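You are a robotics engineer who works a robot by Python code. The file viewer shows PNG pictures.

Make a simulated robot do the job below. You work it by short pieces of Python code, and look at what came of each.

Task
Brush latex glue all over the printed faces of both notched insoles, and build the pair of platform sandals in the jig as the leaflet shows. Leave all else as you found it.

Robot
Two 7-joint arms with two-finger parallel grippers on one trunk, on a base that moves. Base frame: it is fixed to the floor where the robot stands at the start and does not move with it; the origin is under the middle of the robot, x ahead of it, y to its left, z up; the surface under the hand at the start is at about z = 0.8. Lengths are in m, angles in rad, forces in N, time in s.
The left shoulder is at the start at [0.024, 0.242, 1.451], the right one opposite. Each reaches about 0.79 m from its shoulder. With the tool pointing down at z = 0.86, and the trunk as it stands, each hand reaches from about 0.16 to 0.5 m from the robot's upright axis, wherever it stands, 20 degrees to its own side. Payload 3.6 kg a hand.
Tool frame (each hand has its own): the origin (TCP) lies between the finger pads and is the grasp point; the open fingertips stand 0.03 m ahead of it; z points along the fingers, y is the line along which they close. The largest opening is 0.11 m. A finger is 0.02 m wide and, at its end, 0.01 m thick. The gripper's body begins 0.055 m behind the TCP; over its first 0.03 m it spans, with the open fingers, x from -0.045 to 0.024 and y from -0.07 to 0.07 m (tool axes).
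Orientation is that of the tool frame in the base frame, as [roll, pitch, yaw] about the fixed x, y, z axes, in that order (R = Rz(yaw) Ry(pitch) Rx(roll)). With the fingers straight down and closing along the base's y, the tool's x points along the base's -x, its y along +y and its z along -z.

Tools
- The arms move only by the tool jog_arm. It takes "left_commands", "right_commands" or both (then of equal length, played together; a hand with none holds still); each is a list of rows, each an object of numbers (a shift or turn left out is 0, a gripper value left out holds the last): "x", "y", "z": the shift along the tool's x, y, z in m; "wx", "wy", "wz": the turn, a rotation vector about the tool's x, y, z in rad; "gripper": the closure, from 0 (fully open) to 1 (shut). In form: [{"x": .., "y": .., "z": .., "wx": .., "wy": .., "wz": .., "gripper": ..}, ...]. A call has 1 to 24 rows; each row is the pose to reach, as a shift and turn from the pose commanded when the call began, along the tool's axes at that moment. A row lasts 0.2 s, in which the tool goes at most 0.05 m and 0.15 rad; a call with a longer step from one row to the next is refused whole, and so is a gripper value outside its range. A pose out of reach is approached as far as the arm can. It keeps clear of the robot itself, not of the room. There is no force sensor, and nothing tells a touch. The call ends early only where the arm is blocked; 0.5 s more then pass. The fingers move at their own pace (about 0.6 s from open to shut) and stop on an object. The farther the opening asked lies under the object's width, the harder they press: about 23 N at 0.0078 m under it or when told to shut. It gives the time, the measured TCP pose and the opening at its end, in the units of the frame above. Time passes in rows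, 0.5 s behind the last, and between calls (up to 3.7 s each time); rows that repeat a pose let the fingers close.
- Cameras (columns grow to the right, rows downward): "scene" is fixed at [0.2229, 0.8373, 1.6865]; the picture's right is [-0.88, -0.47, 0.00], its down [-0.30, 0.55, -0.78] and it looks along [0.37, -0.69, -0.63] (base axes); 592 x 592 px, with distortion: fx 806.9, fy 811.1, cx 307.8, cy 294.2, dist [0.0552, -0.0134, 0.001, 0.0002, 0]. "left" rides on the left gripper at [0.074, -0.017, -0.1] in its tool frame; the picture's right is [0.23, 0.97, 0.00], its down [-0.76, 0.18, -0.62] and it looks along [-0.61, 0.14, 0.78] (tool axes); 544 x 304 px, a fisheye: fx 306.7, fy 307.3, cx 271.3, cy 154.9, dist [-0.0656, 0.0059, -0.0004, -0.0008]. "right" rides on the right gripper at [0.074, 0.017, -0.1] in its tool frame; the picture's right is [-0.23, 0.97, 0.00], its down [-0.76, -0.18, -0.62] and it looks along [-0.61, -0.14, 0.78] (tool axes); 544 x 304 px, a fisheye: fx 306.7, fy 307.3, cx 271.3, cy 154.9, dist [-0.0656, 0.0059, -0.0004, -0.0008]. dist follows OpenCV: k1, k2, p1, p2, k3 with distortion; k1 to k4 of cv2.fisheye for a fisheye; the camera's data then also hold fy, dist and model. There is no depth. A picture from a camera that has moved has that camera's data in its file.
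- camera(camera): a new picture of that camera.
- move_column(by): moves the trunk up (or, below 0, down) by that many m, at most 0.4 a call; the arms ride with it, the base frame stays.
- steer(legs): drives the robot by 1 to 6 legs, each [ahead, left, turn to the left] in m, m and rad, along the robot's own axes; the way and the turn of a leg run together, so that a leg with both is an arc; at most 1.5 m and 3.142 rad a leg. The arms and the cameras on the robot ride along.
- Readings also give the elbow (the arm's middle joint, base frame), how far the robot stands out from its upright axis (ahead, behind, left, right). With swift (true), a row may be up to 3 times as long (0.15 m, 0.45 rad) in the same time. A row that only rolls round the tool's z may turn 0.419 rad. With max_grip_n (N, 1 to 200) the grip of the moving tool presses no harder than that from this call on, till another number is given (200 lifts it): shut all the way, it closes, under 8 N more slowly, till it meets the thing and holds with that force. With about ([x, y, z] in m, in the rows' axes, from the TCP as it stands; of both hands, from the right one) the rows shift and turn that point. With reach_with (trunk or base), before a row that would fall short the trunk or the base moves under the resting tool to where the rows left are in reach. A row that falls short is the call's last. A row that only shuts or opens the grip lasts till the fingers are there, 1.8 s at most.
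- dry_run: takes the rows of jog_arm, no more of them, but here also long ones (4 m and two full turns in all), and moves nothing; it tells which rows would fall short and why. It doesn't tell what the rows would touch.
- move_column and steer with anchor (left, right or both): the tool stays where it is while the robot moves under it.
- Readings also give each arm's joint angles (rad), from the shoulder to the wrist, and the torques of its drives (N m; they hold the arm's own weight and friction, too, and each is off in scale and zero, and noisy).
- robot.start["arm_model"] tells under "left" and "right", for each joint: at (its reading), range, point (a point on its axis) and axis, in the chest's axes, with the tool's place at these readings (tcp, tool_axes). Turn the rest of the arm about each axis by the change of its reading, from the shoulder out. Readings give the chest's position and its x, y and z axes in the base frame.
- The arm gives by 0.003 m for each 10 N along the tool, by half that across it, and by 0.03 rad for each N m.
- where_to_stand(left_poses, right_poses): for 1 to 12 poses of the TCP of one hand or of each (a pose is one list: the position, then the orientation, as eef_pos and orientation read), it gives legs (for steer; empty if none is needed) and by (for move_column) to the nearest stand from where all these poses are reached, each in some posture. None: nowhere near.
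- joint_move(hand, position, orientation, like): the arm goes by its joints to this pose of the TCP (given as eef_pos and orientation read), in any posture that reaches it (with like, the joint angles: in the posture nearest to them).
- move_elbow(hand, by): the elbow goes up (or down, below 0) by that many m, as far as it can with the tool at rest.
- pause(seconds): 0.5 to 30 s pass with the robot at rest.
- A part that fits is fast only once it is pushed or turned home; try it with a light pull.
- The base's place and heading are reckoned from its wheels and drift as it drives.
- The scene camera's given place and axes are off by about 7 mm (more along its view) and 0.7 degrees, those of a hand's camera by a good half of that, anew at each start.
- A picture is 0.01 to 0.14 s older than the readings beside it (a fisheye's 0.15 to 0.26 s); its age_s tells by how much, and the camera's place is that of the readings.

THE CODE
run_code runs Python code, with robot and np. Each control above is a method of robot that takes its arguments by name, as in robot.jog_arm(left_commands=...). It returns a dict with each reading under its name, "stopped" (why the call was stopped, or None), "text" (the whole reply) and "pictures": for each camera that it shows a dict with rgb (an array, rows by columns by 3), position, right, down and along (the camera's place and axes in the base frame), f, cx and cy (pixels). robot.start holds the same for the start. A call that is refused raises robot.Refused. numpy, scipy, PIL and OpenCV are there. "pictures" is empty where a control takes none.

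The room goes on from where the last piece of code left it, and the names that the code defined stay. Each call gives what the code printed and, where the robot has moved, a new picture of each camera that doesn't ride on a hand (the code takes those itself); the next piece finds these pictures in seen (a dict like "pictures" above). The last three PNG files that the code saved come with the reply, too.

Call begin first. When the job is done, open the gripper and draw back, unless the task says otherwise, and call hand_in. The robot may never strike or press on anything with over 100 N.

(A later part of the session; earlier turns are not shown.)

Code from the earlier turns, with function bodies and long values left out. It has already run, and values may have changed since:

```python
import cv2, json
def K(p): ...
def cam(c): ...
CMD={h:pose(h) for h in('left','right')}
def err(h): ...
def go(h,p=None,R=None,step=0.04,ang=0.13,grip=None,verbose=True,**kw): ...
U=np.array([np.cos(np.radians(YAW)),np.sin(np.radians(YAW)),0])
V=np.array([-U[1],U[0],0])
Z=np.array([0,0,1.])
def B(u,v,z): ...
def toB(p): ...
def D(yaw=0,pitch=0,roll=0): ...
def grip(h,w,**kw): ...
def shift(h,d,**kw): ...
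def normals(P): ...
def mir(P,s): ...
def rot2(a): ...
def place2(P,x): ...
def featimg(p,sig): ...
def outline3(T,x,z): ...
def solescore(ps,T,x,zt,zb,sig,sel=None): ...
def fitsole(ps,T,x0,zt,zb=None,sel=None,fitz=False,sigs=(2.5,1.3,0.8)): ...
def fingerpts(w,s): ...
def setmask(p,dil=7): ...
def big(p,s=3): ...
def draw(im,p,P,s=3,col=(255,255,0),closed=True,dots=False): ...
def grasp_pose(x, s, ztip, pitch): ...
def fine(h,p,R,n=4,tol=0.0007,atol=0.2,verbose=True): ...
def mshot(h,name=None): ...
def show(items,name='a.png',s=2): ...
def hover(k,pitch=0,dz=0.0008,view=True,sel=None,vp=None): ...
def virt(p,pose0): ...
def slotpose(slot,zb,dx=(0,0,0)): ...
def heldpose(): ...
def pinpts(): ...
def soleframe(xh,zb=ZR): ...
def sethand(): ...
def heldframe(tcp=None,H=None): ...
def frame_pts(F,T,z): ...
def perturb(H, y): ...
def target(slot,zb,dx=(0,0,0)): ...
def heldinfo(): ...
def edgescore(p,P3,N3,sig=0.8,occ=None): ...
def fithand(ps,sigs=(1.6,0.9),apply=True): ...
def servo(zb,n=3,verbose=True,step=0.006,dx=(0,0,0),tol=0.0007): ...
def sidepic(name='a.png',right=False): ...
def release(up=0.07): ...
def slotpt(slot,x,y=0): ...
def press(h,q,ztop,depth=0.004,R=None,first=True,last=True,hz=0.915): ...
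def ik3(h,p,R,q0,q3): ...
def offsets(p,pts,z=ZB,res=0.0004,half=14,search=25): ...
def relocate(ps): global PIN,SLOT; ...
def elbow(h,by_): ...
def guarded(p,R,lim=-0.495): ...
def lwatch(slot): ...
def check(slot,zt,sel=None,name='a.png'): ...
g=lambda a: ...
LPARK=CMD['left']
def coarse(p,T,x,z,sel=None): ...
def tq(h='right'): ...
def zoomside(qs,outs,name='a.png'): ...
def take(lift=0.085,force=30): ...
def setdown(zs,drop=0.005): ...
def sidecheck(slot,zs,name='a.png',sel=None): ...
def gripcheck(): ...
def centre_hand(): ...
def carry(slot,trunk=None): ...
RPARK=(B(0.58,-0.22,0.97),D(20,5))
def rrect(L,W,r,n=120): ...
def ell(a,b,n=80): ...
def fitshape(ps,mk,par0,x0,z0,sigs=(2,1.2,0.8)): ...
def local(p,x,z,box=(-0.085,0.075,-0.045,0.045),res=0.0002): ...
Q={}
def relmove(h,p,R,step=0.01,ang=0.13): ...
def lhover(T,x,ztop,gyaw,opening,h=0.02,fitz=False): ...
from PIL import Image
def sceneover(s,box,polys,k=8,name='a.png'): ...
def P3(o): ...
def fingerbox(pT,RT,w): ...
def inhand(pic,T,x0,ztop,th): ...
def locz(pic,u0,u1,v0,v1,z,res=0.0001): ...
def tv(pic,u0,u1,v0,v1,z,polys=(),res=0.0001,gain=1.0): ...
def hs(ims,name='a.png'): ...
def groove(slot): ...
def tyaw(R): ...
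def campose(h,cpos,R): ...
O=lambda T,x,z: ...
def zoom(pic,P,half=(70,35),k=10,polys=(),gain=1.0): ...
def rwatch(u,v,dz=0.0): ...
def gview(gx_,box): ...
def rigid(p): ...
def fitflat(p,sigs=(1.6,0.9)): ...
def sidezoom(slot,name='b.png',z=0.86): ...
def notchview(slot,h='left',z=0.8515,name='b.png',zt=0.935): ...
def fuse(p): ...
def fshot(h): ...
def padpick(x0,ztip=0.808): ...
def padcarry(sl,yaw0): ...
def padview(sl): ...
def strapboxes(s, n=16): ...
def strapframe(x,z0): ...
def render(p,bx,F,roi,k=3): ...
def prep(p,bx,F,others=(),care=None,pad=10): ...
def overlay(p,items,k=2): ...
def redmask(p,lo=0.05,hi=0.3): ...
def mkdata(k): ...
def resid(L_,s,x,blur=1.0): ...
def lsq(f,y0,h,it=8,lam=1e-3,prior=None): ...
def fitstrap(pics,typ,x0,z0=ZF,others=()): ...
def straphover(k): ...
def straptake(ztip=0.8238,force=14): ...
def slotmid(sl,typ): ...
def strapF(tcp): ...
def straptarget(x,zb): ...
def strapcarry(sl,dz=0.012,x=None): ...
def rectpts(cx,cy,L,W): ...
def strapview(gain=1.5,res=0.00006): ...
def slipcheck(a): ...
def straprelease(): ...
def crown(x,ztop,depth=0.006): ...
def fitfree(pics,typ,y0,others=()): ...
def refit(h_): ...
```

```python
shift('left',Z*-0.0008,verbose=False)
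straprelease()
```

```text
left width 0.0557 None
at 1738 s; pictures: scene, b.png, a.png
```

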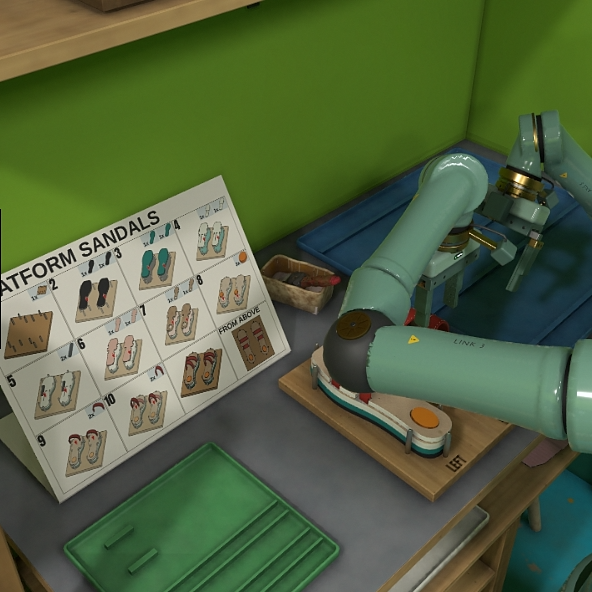

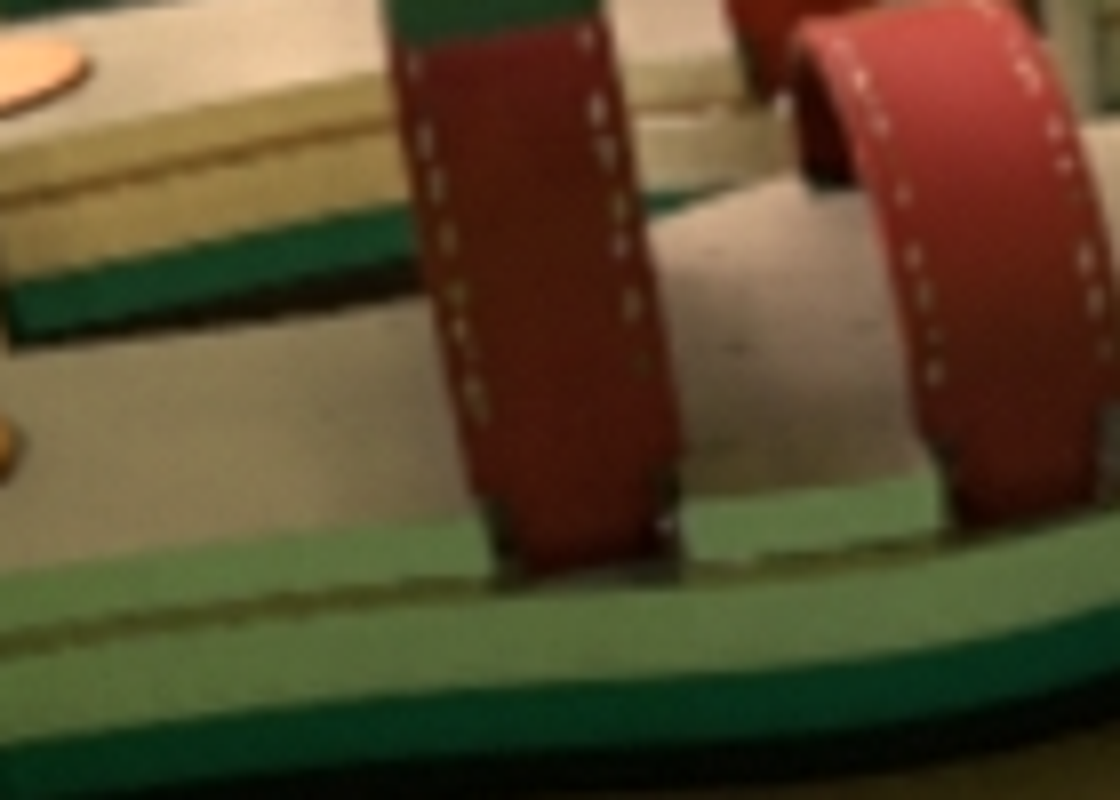

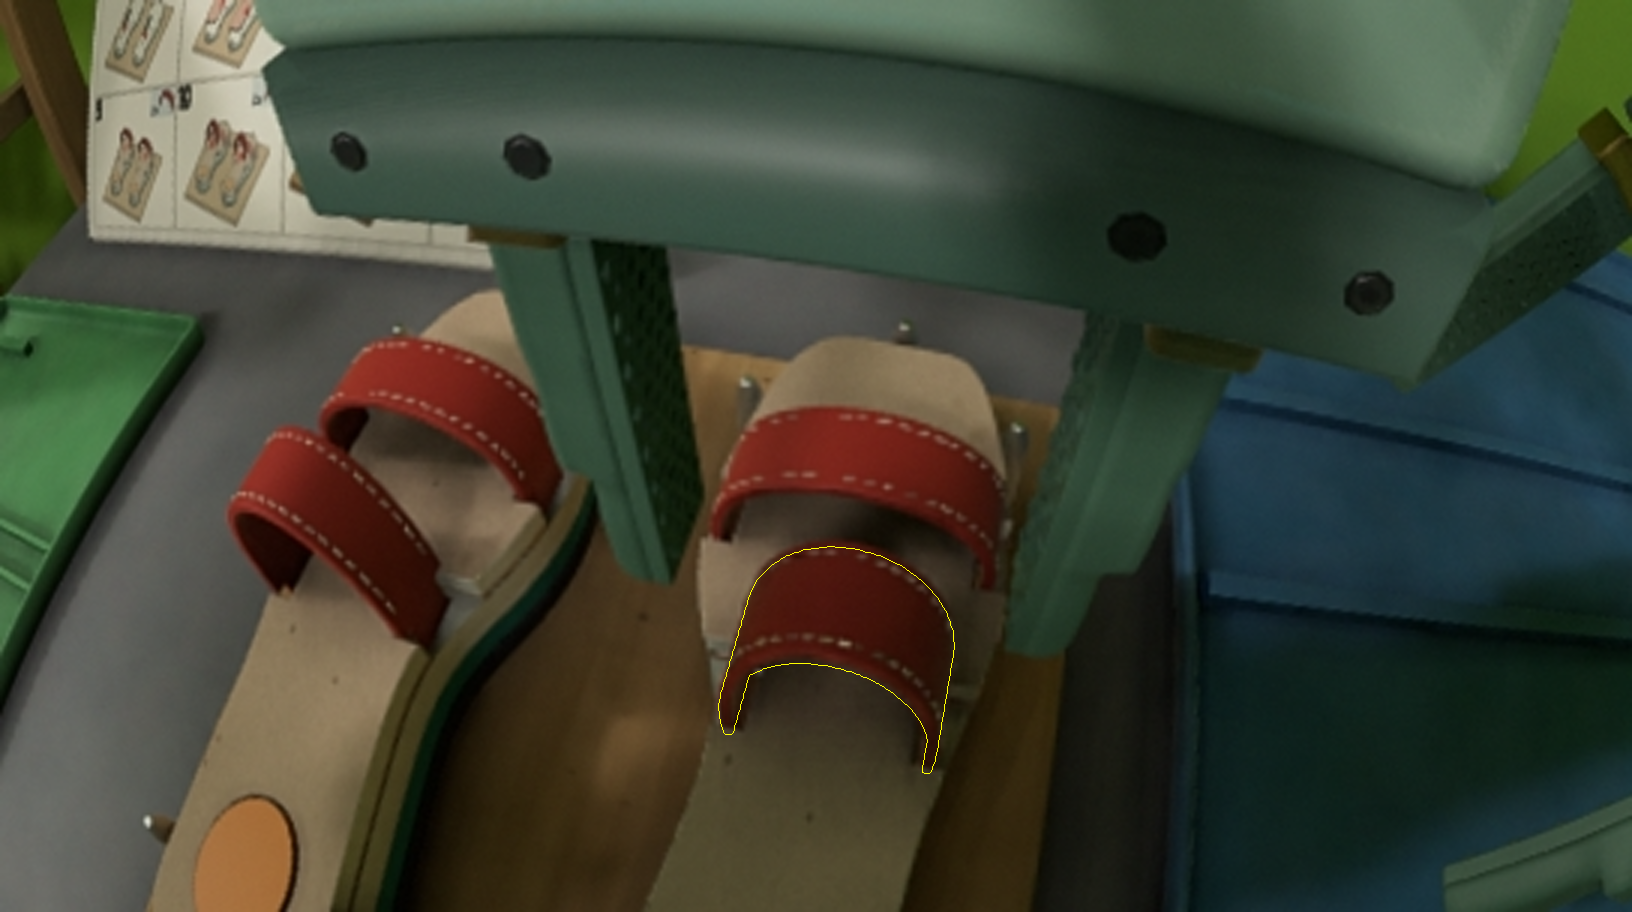

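```python
shift('left',Z*0.015,verbose=False)
crown((0.4972,0.0609),0.9127)
```

```text
press: tip z 0.9115 expected 0.9127 give mm 4.8
at 1746 s; pictures: scene, b.png
```

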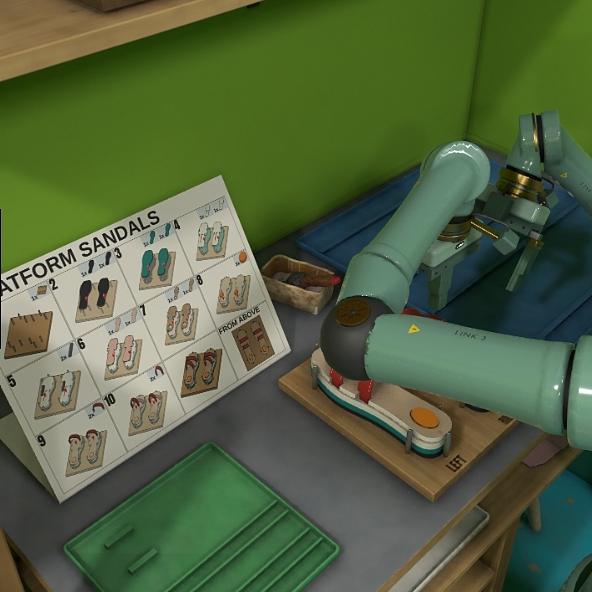

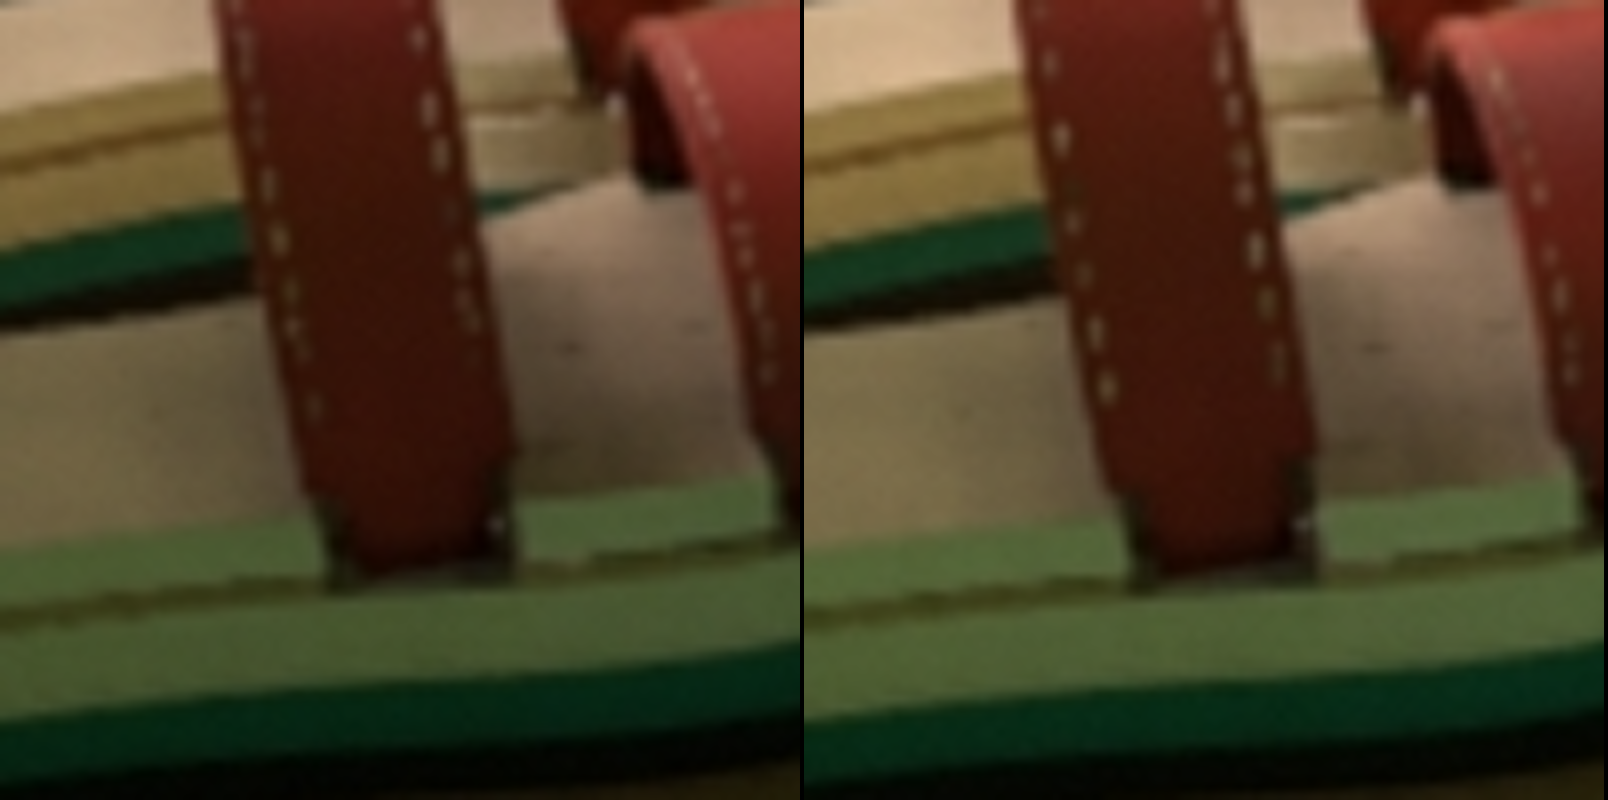

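```python
print(LPARK, RPARK)
pm=toB(CMD['left'][0]); go('left',B(pm[0],pm[1],1.0),step=0.02,verbose=False)
go('left',B(0.49,0.20,1.02),step=0.03,verbose=False)
grip('left',0.11)
a=fshot('left')
go('left',B(0.48,0.42,1.0),step=0.04,verbose=False)
b=fshot('right')
Image.fromarray(cv2.resize(a['rgb'],None,fx=3,fy=3,interpolation=cv2.INTER_CUBIC)).save('a.png')
Image.fromarray(cv2.resize(b['rgb'][::-1,::-1],None,fx=3,fy=3,interpolation=cv2.INTER_CUBIC)).save('b.png')
```

```text
(array([0.6746, 0.2403, 0.97  ]), Rotation.from_matrix(array([[-0.3958,  0.9157,  0.0698],
                            [ 0.9018,  0.4019, -0.159 ],
                            [-0.1736, -0.    , -0.9848]]))) (array([ 0.4949, -0.3739,  0.97  ]), Rotation.from_matrix(array([[-0.9941, -0.0645,  0.087 ],
                            [-0.0643,  0.9979,  0.0056],
                            [-0.0872,  0.    , -0.9962]])))
left width 0.11 None
at 1752 s; pictures: scene, a.png, b.png
```

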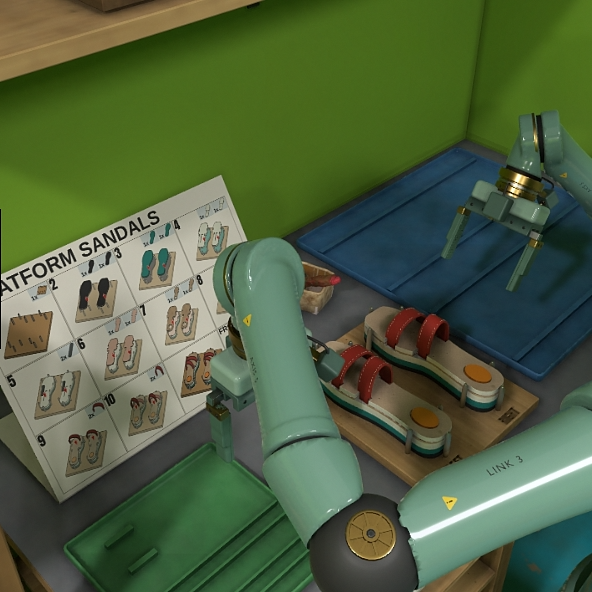

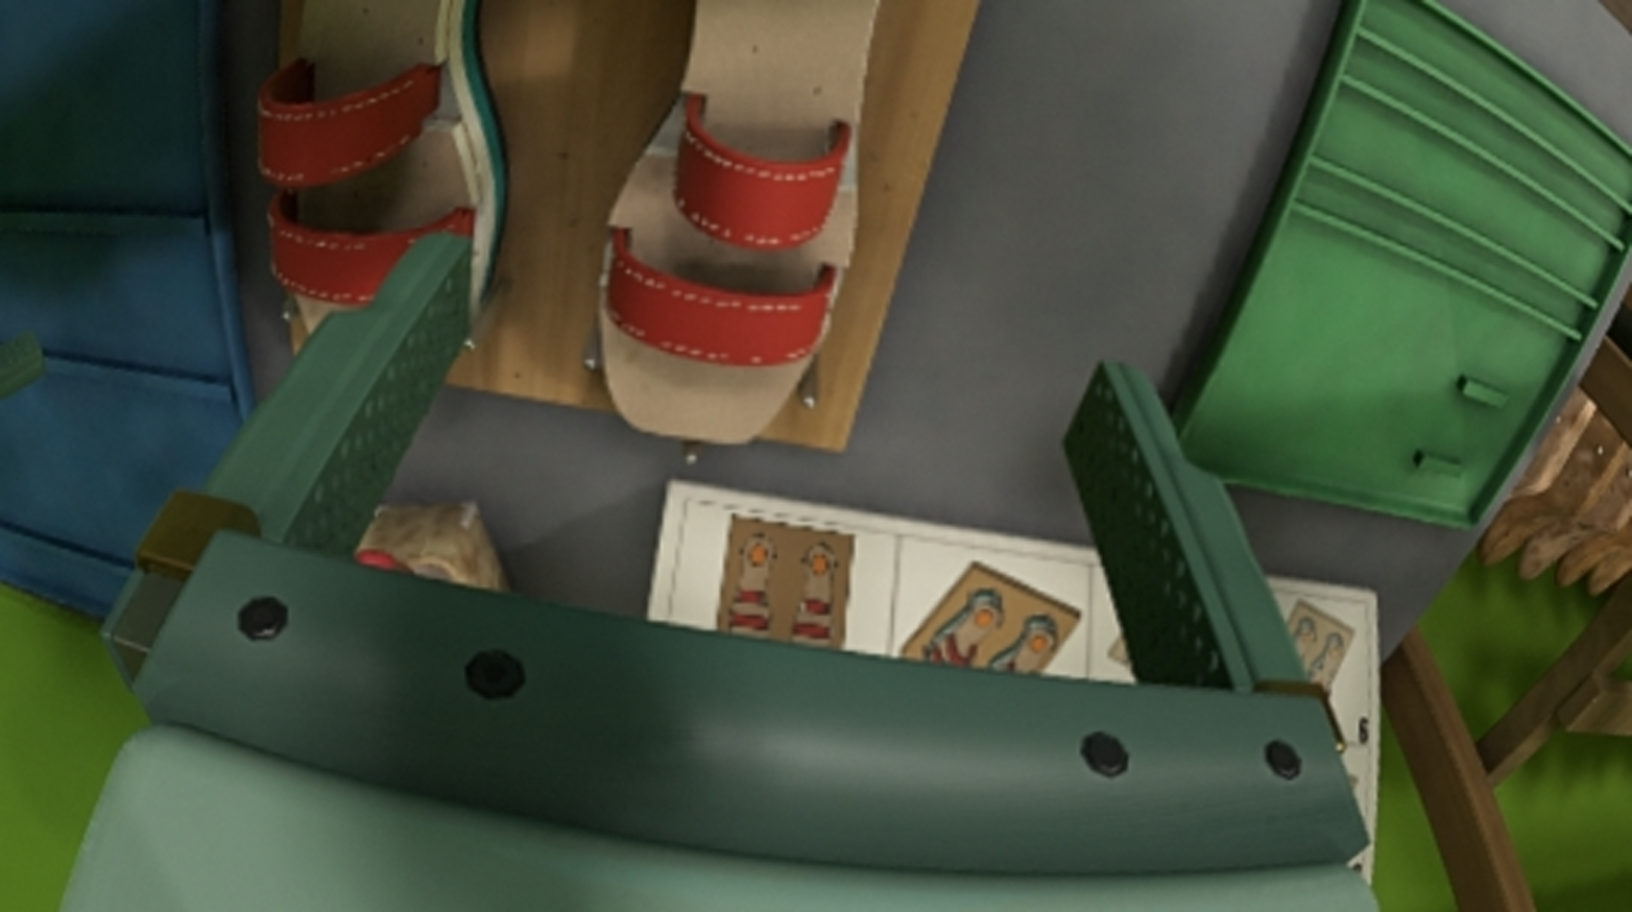

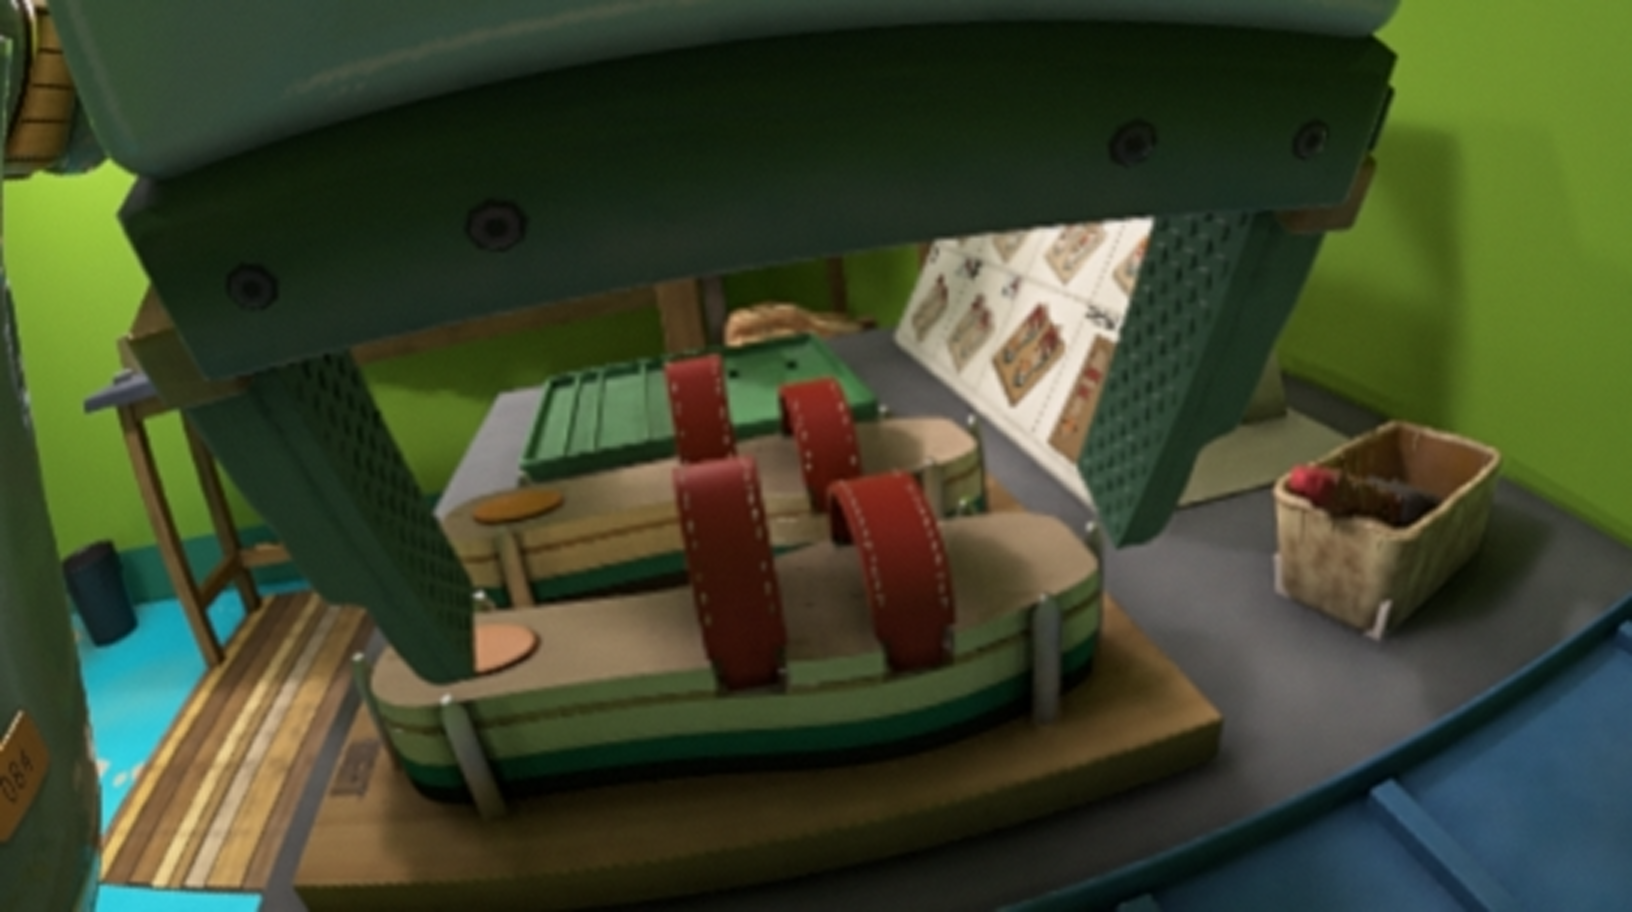

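```python
pr=toB(CMD['right'][0]); print(pr)
guarded(B(pr[0],pr[1]-0.03,pr[2]+0.03),CMD['right'][1])
guarded(B(0.55,-0.22,1.0),D(20,5))
go('left',B(0.40,0.56,1.0),step=0.04,verbose=False)
s=cam('scene')
s0=robot.start['pictures']['scene']
Image.fromarray(np.hstack([cv2.resize(s0['rgb'],None,fx=1.5,fy=1.5,interpolation=cv2.INTER_CUBIC),cv2.resize(s['rgb'],None,fx=1.5,fy=1.5,interpolation=cv2.INTER_CUBIC)])).save('a.png')
Image.fromarray(cv2.resize(s['rgb'][230:510,170:560],None,fx=4,fy=4,interpolation=cv2.INTER_CUBIC)).save('b.png')
```

```text
[ 0.5055 -0.0665  0.9567]
at 1758 s; pictures: scene, a.png, b.png
```

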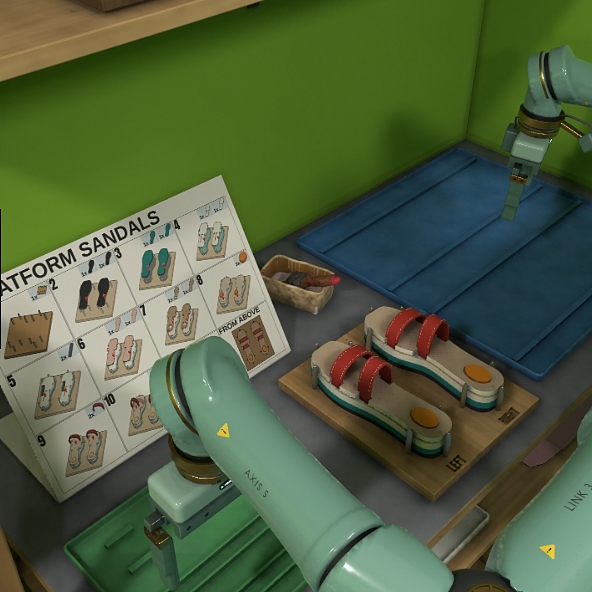

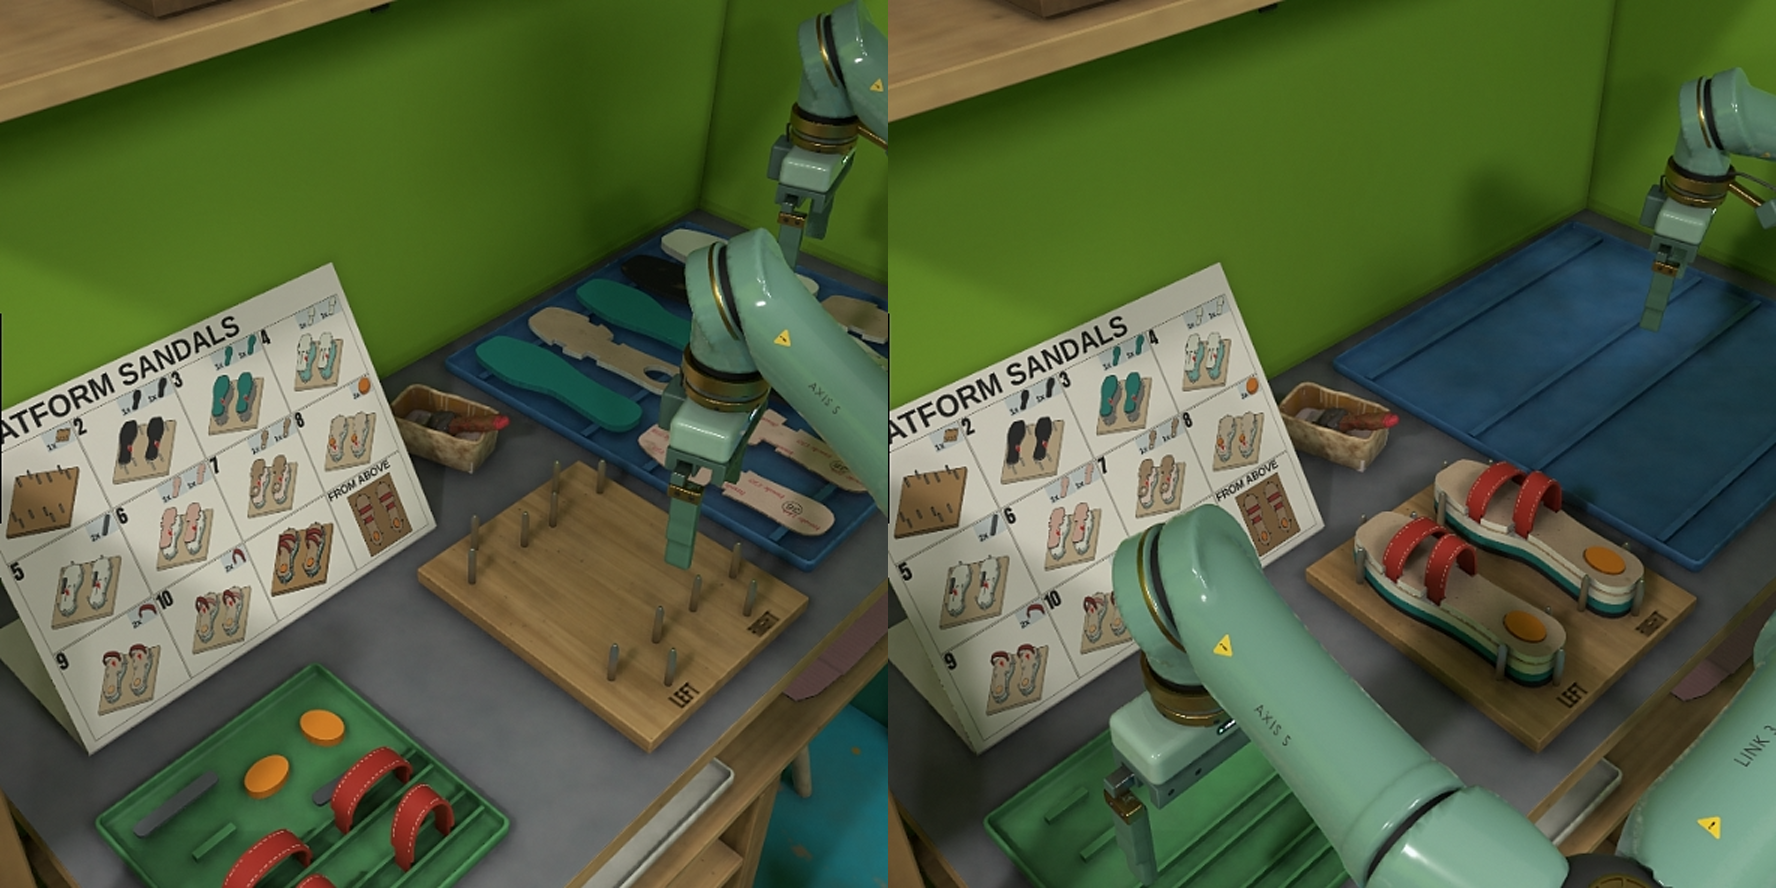

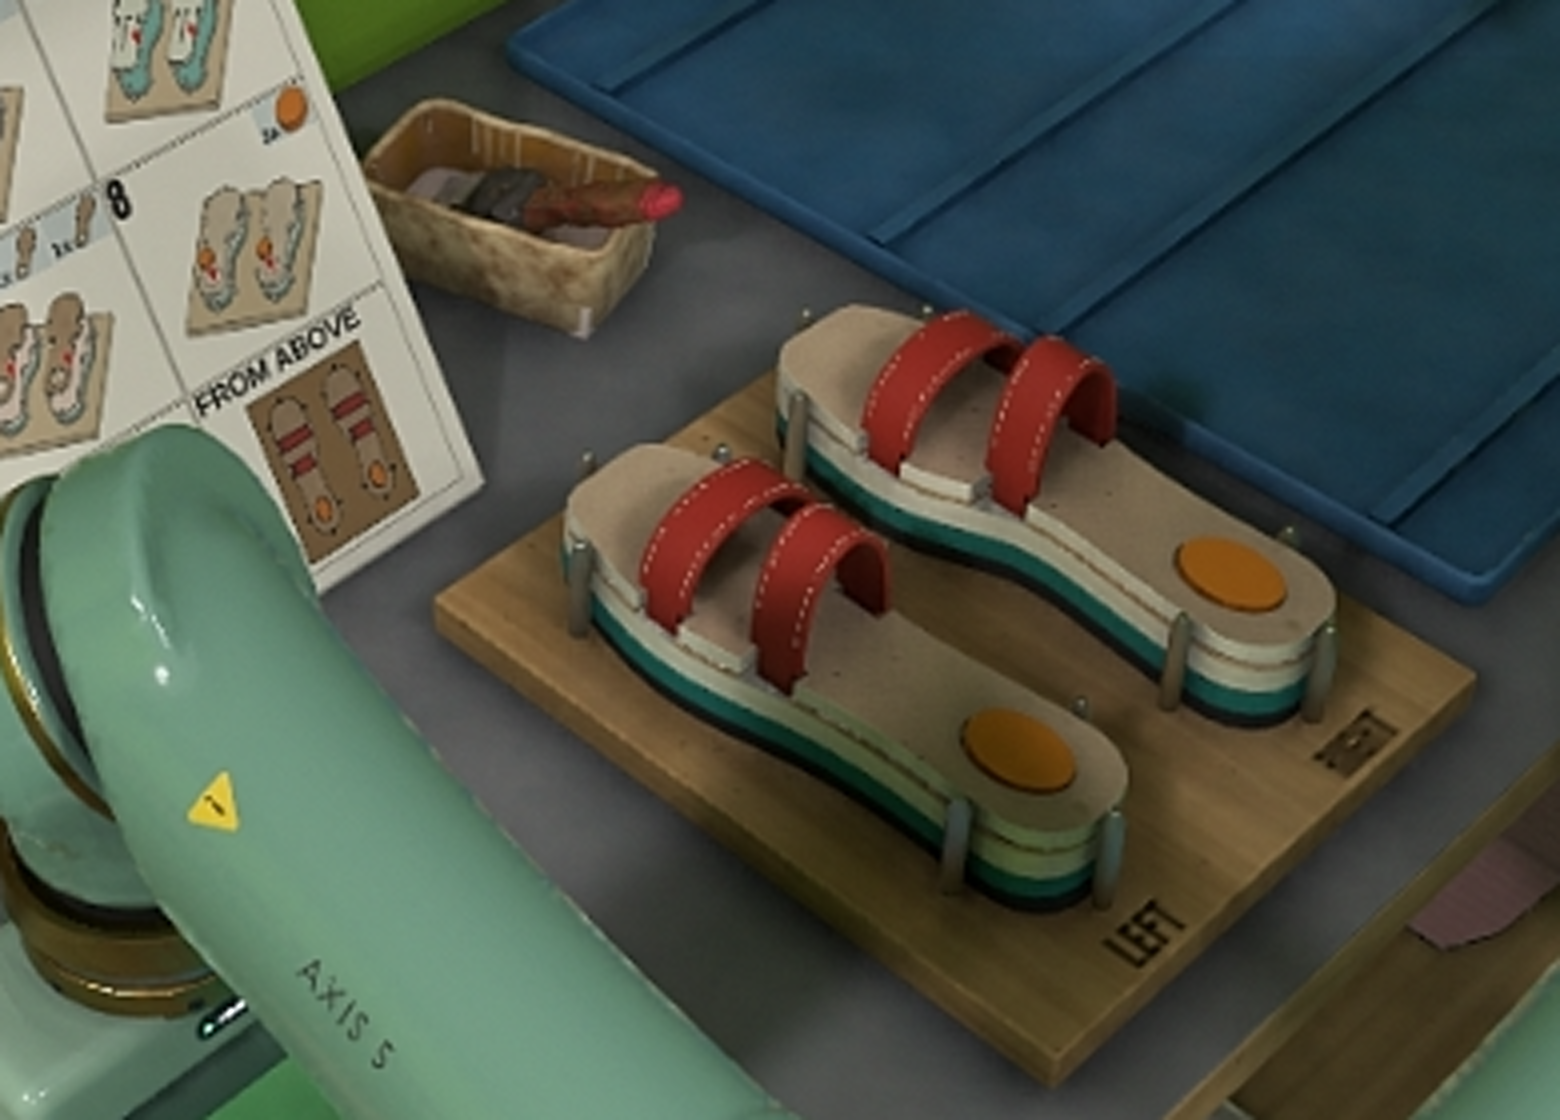

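```python
grip('right',0.11); grip('left',0.11)
r=robot.pause(seconds=3)
s2=cam('scene')
d=np.abs(s2['rgb'][295:470,300:520].astype(float)-s['rgb'][295:470,300:520]).mean()
print('mean diff over the sandals',d)
print(toB(CMD['left'][0]),toB(CMD['right'][0]))
print(r['text'][:900])
```

```text
right width 0.1097 None
left width 0.11 None
mean diff over the sandals 0.8665887445887446
[0.4  0.56 1.  ] [ 0.55 -0.22  1.  ]
clock: 1761.8
left_eef_pos: [0.5415, 0.4275, 0.9993]
left_orientation: [3.141, 0.0, 2.836]
left_gripper_width: 0.11
left_joint angles: [1.199, 1.578, -0.88, 1.785, 2.323, -2.103, 0.801]
left_joint torques: [8.52, 9.49, 7.72, -0.24, 0.06, -0.04, 0.04]
left_elbow: [0.2652, 0.5076, 1.15]
right_eef_pos: [0.4649, -0.3651, 0.999]
right_orientation: [-3.139, 0.087, -3.072]
right_gripper_width: 0.1097
right_joint angles: [1.395, 0.965, -0.976, 2.032, 2.335, -2.367, 1.613]
right_joint torques: [14.02, 3.7, 7.2, -0.01, -0.12, -0.16, -0.07]
right_elbow: [0.2439, -0.5433, 1.0919]
trunk travel left (down, up): [-0.263, 0.5]
robot x, y, heading: [0.0549, -0.0152, -0.178]
stands out: [0.507, 0.327, 0.619, 0.56]
chest position: [0.1221, -0.0282, 1.1491]
chest axes: [[0.9676, -0.1737, -0.1835], [0.1767, 0.9843, -0.0001], [0.1806, -0.0323, 0.983]]
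at 1762 s; pictures: scene
```

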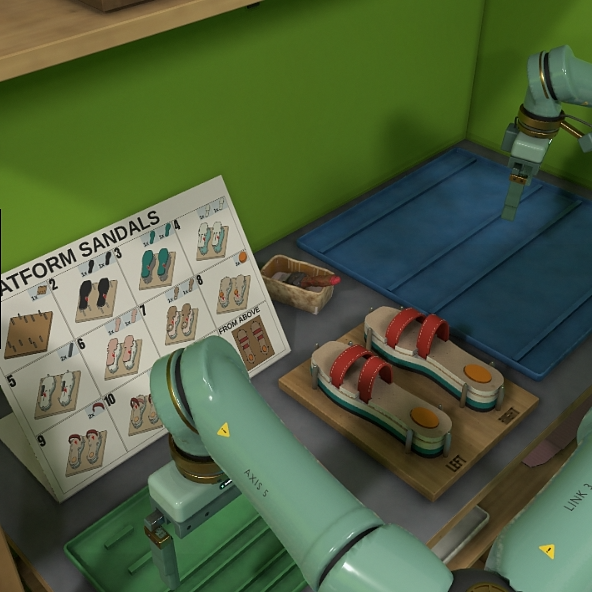

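Request:
hand_in()

```text
Handed in.
```

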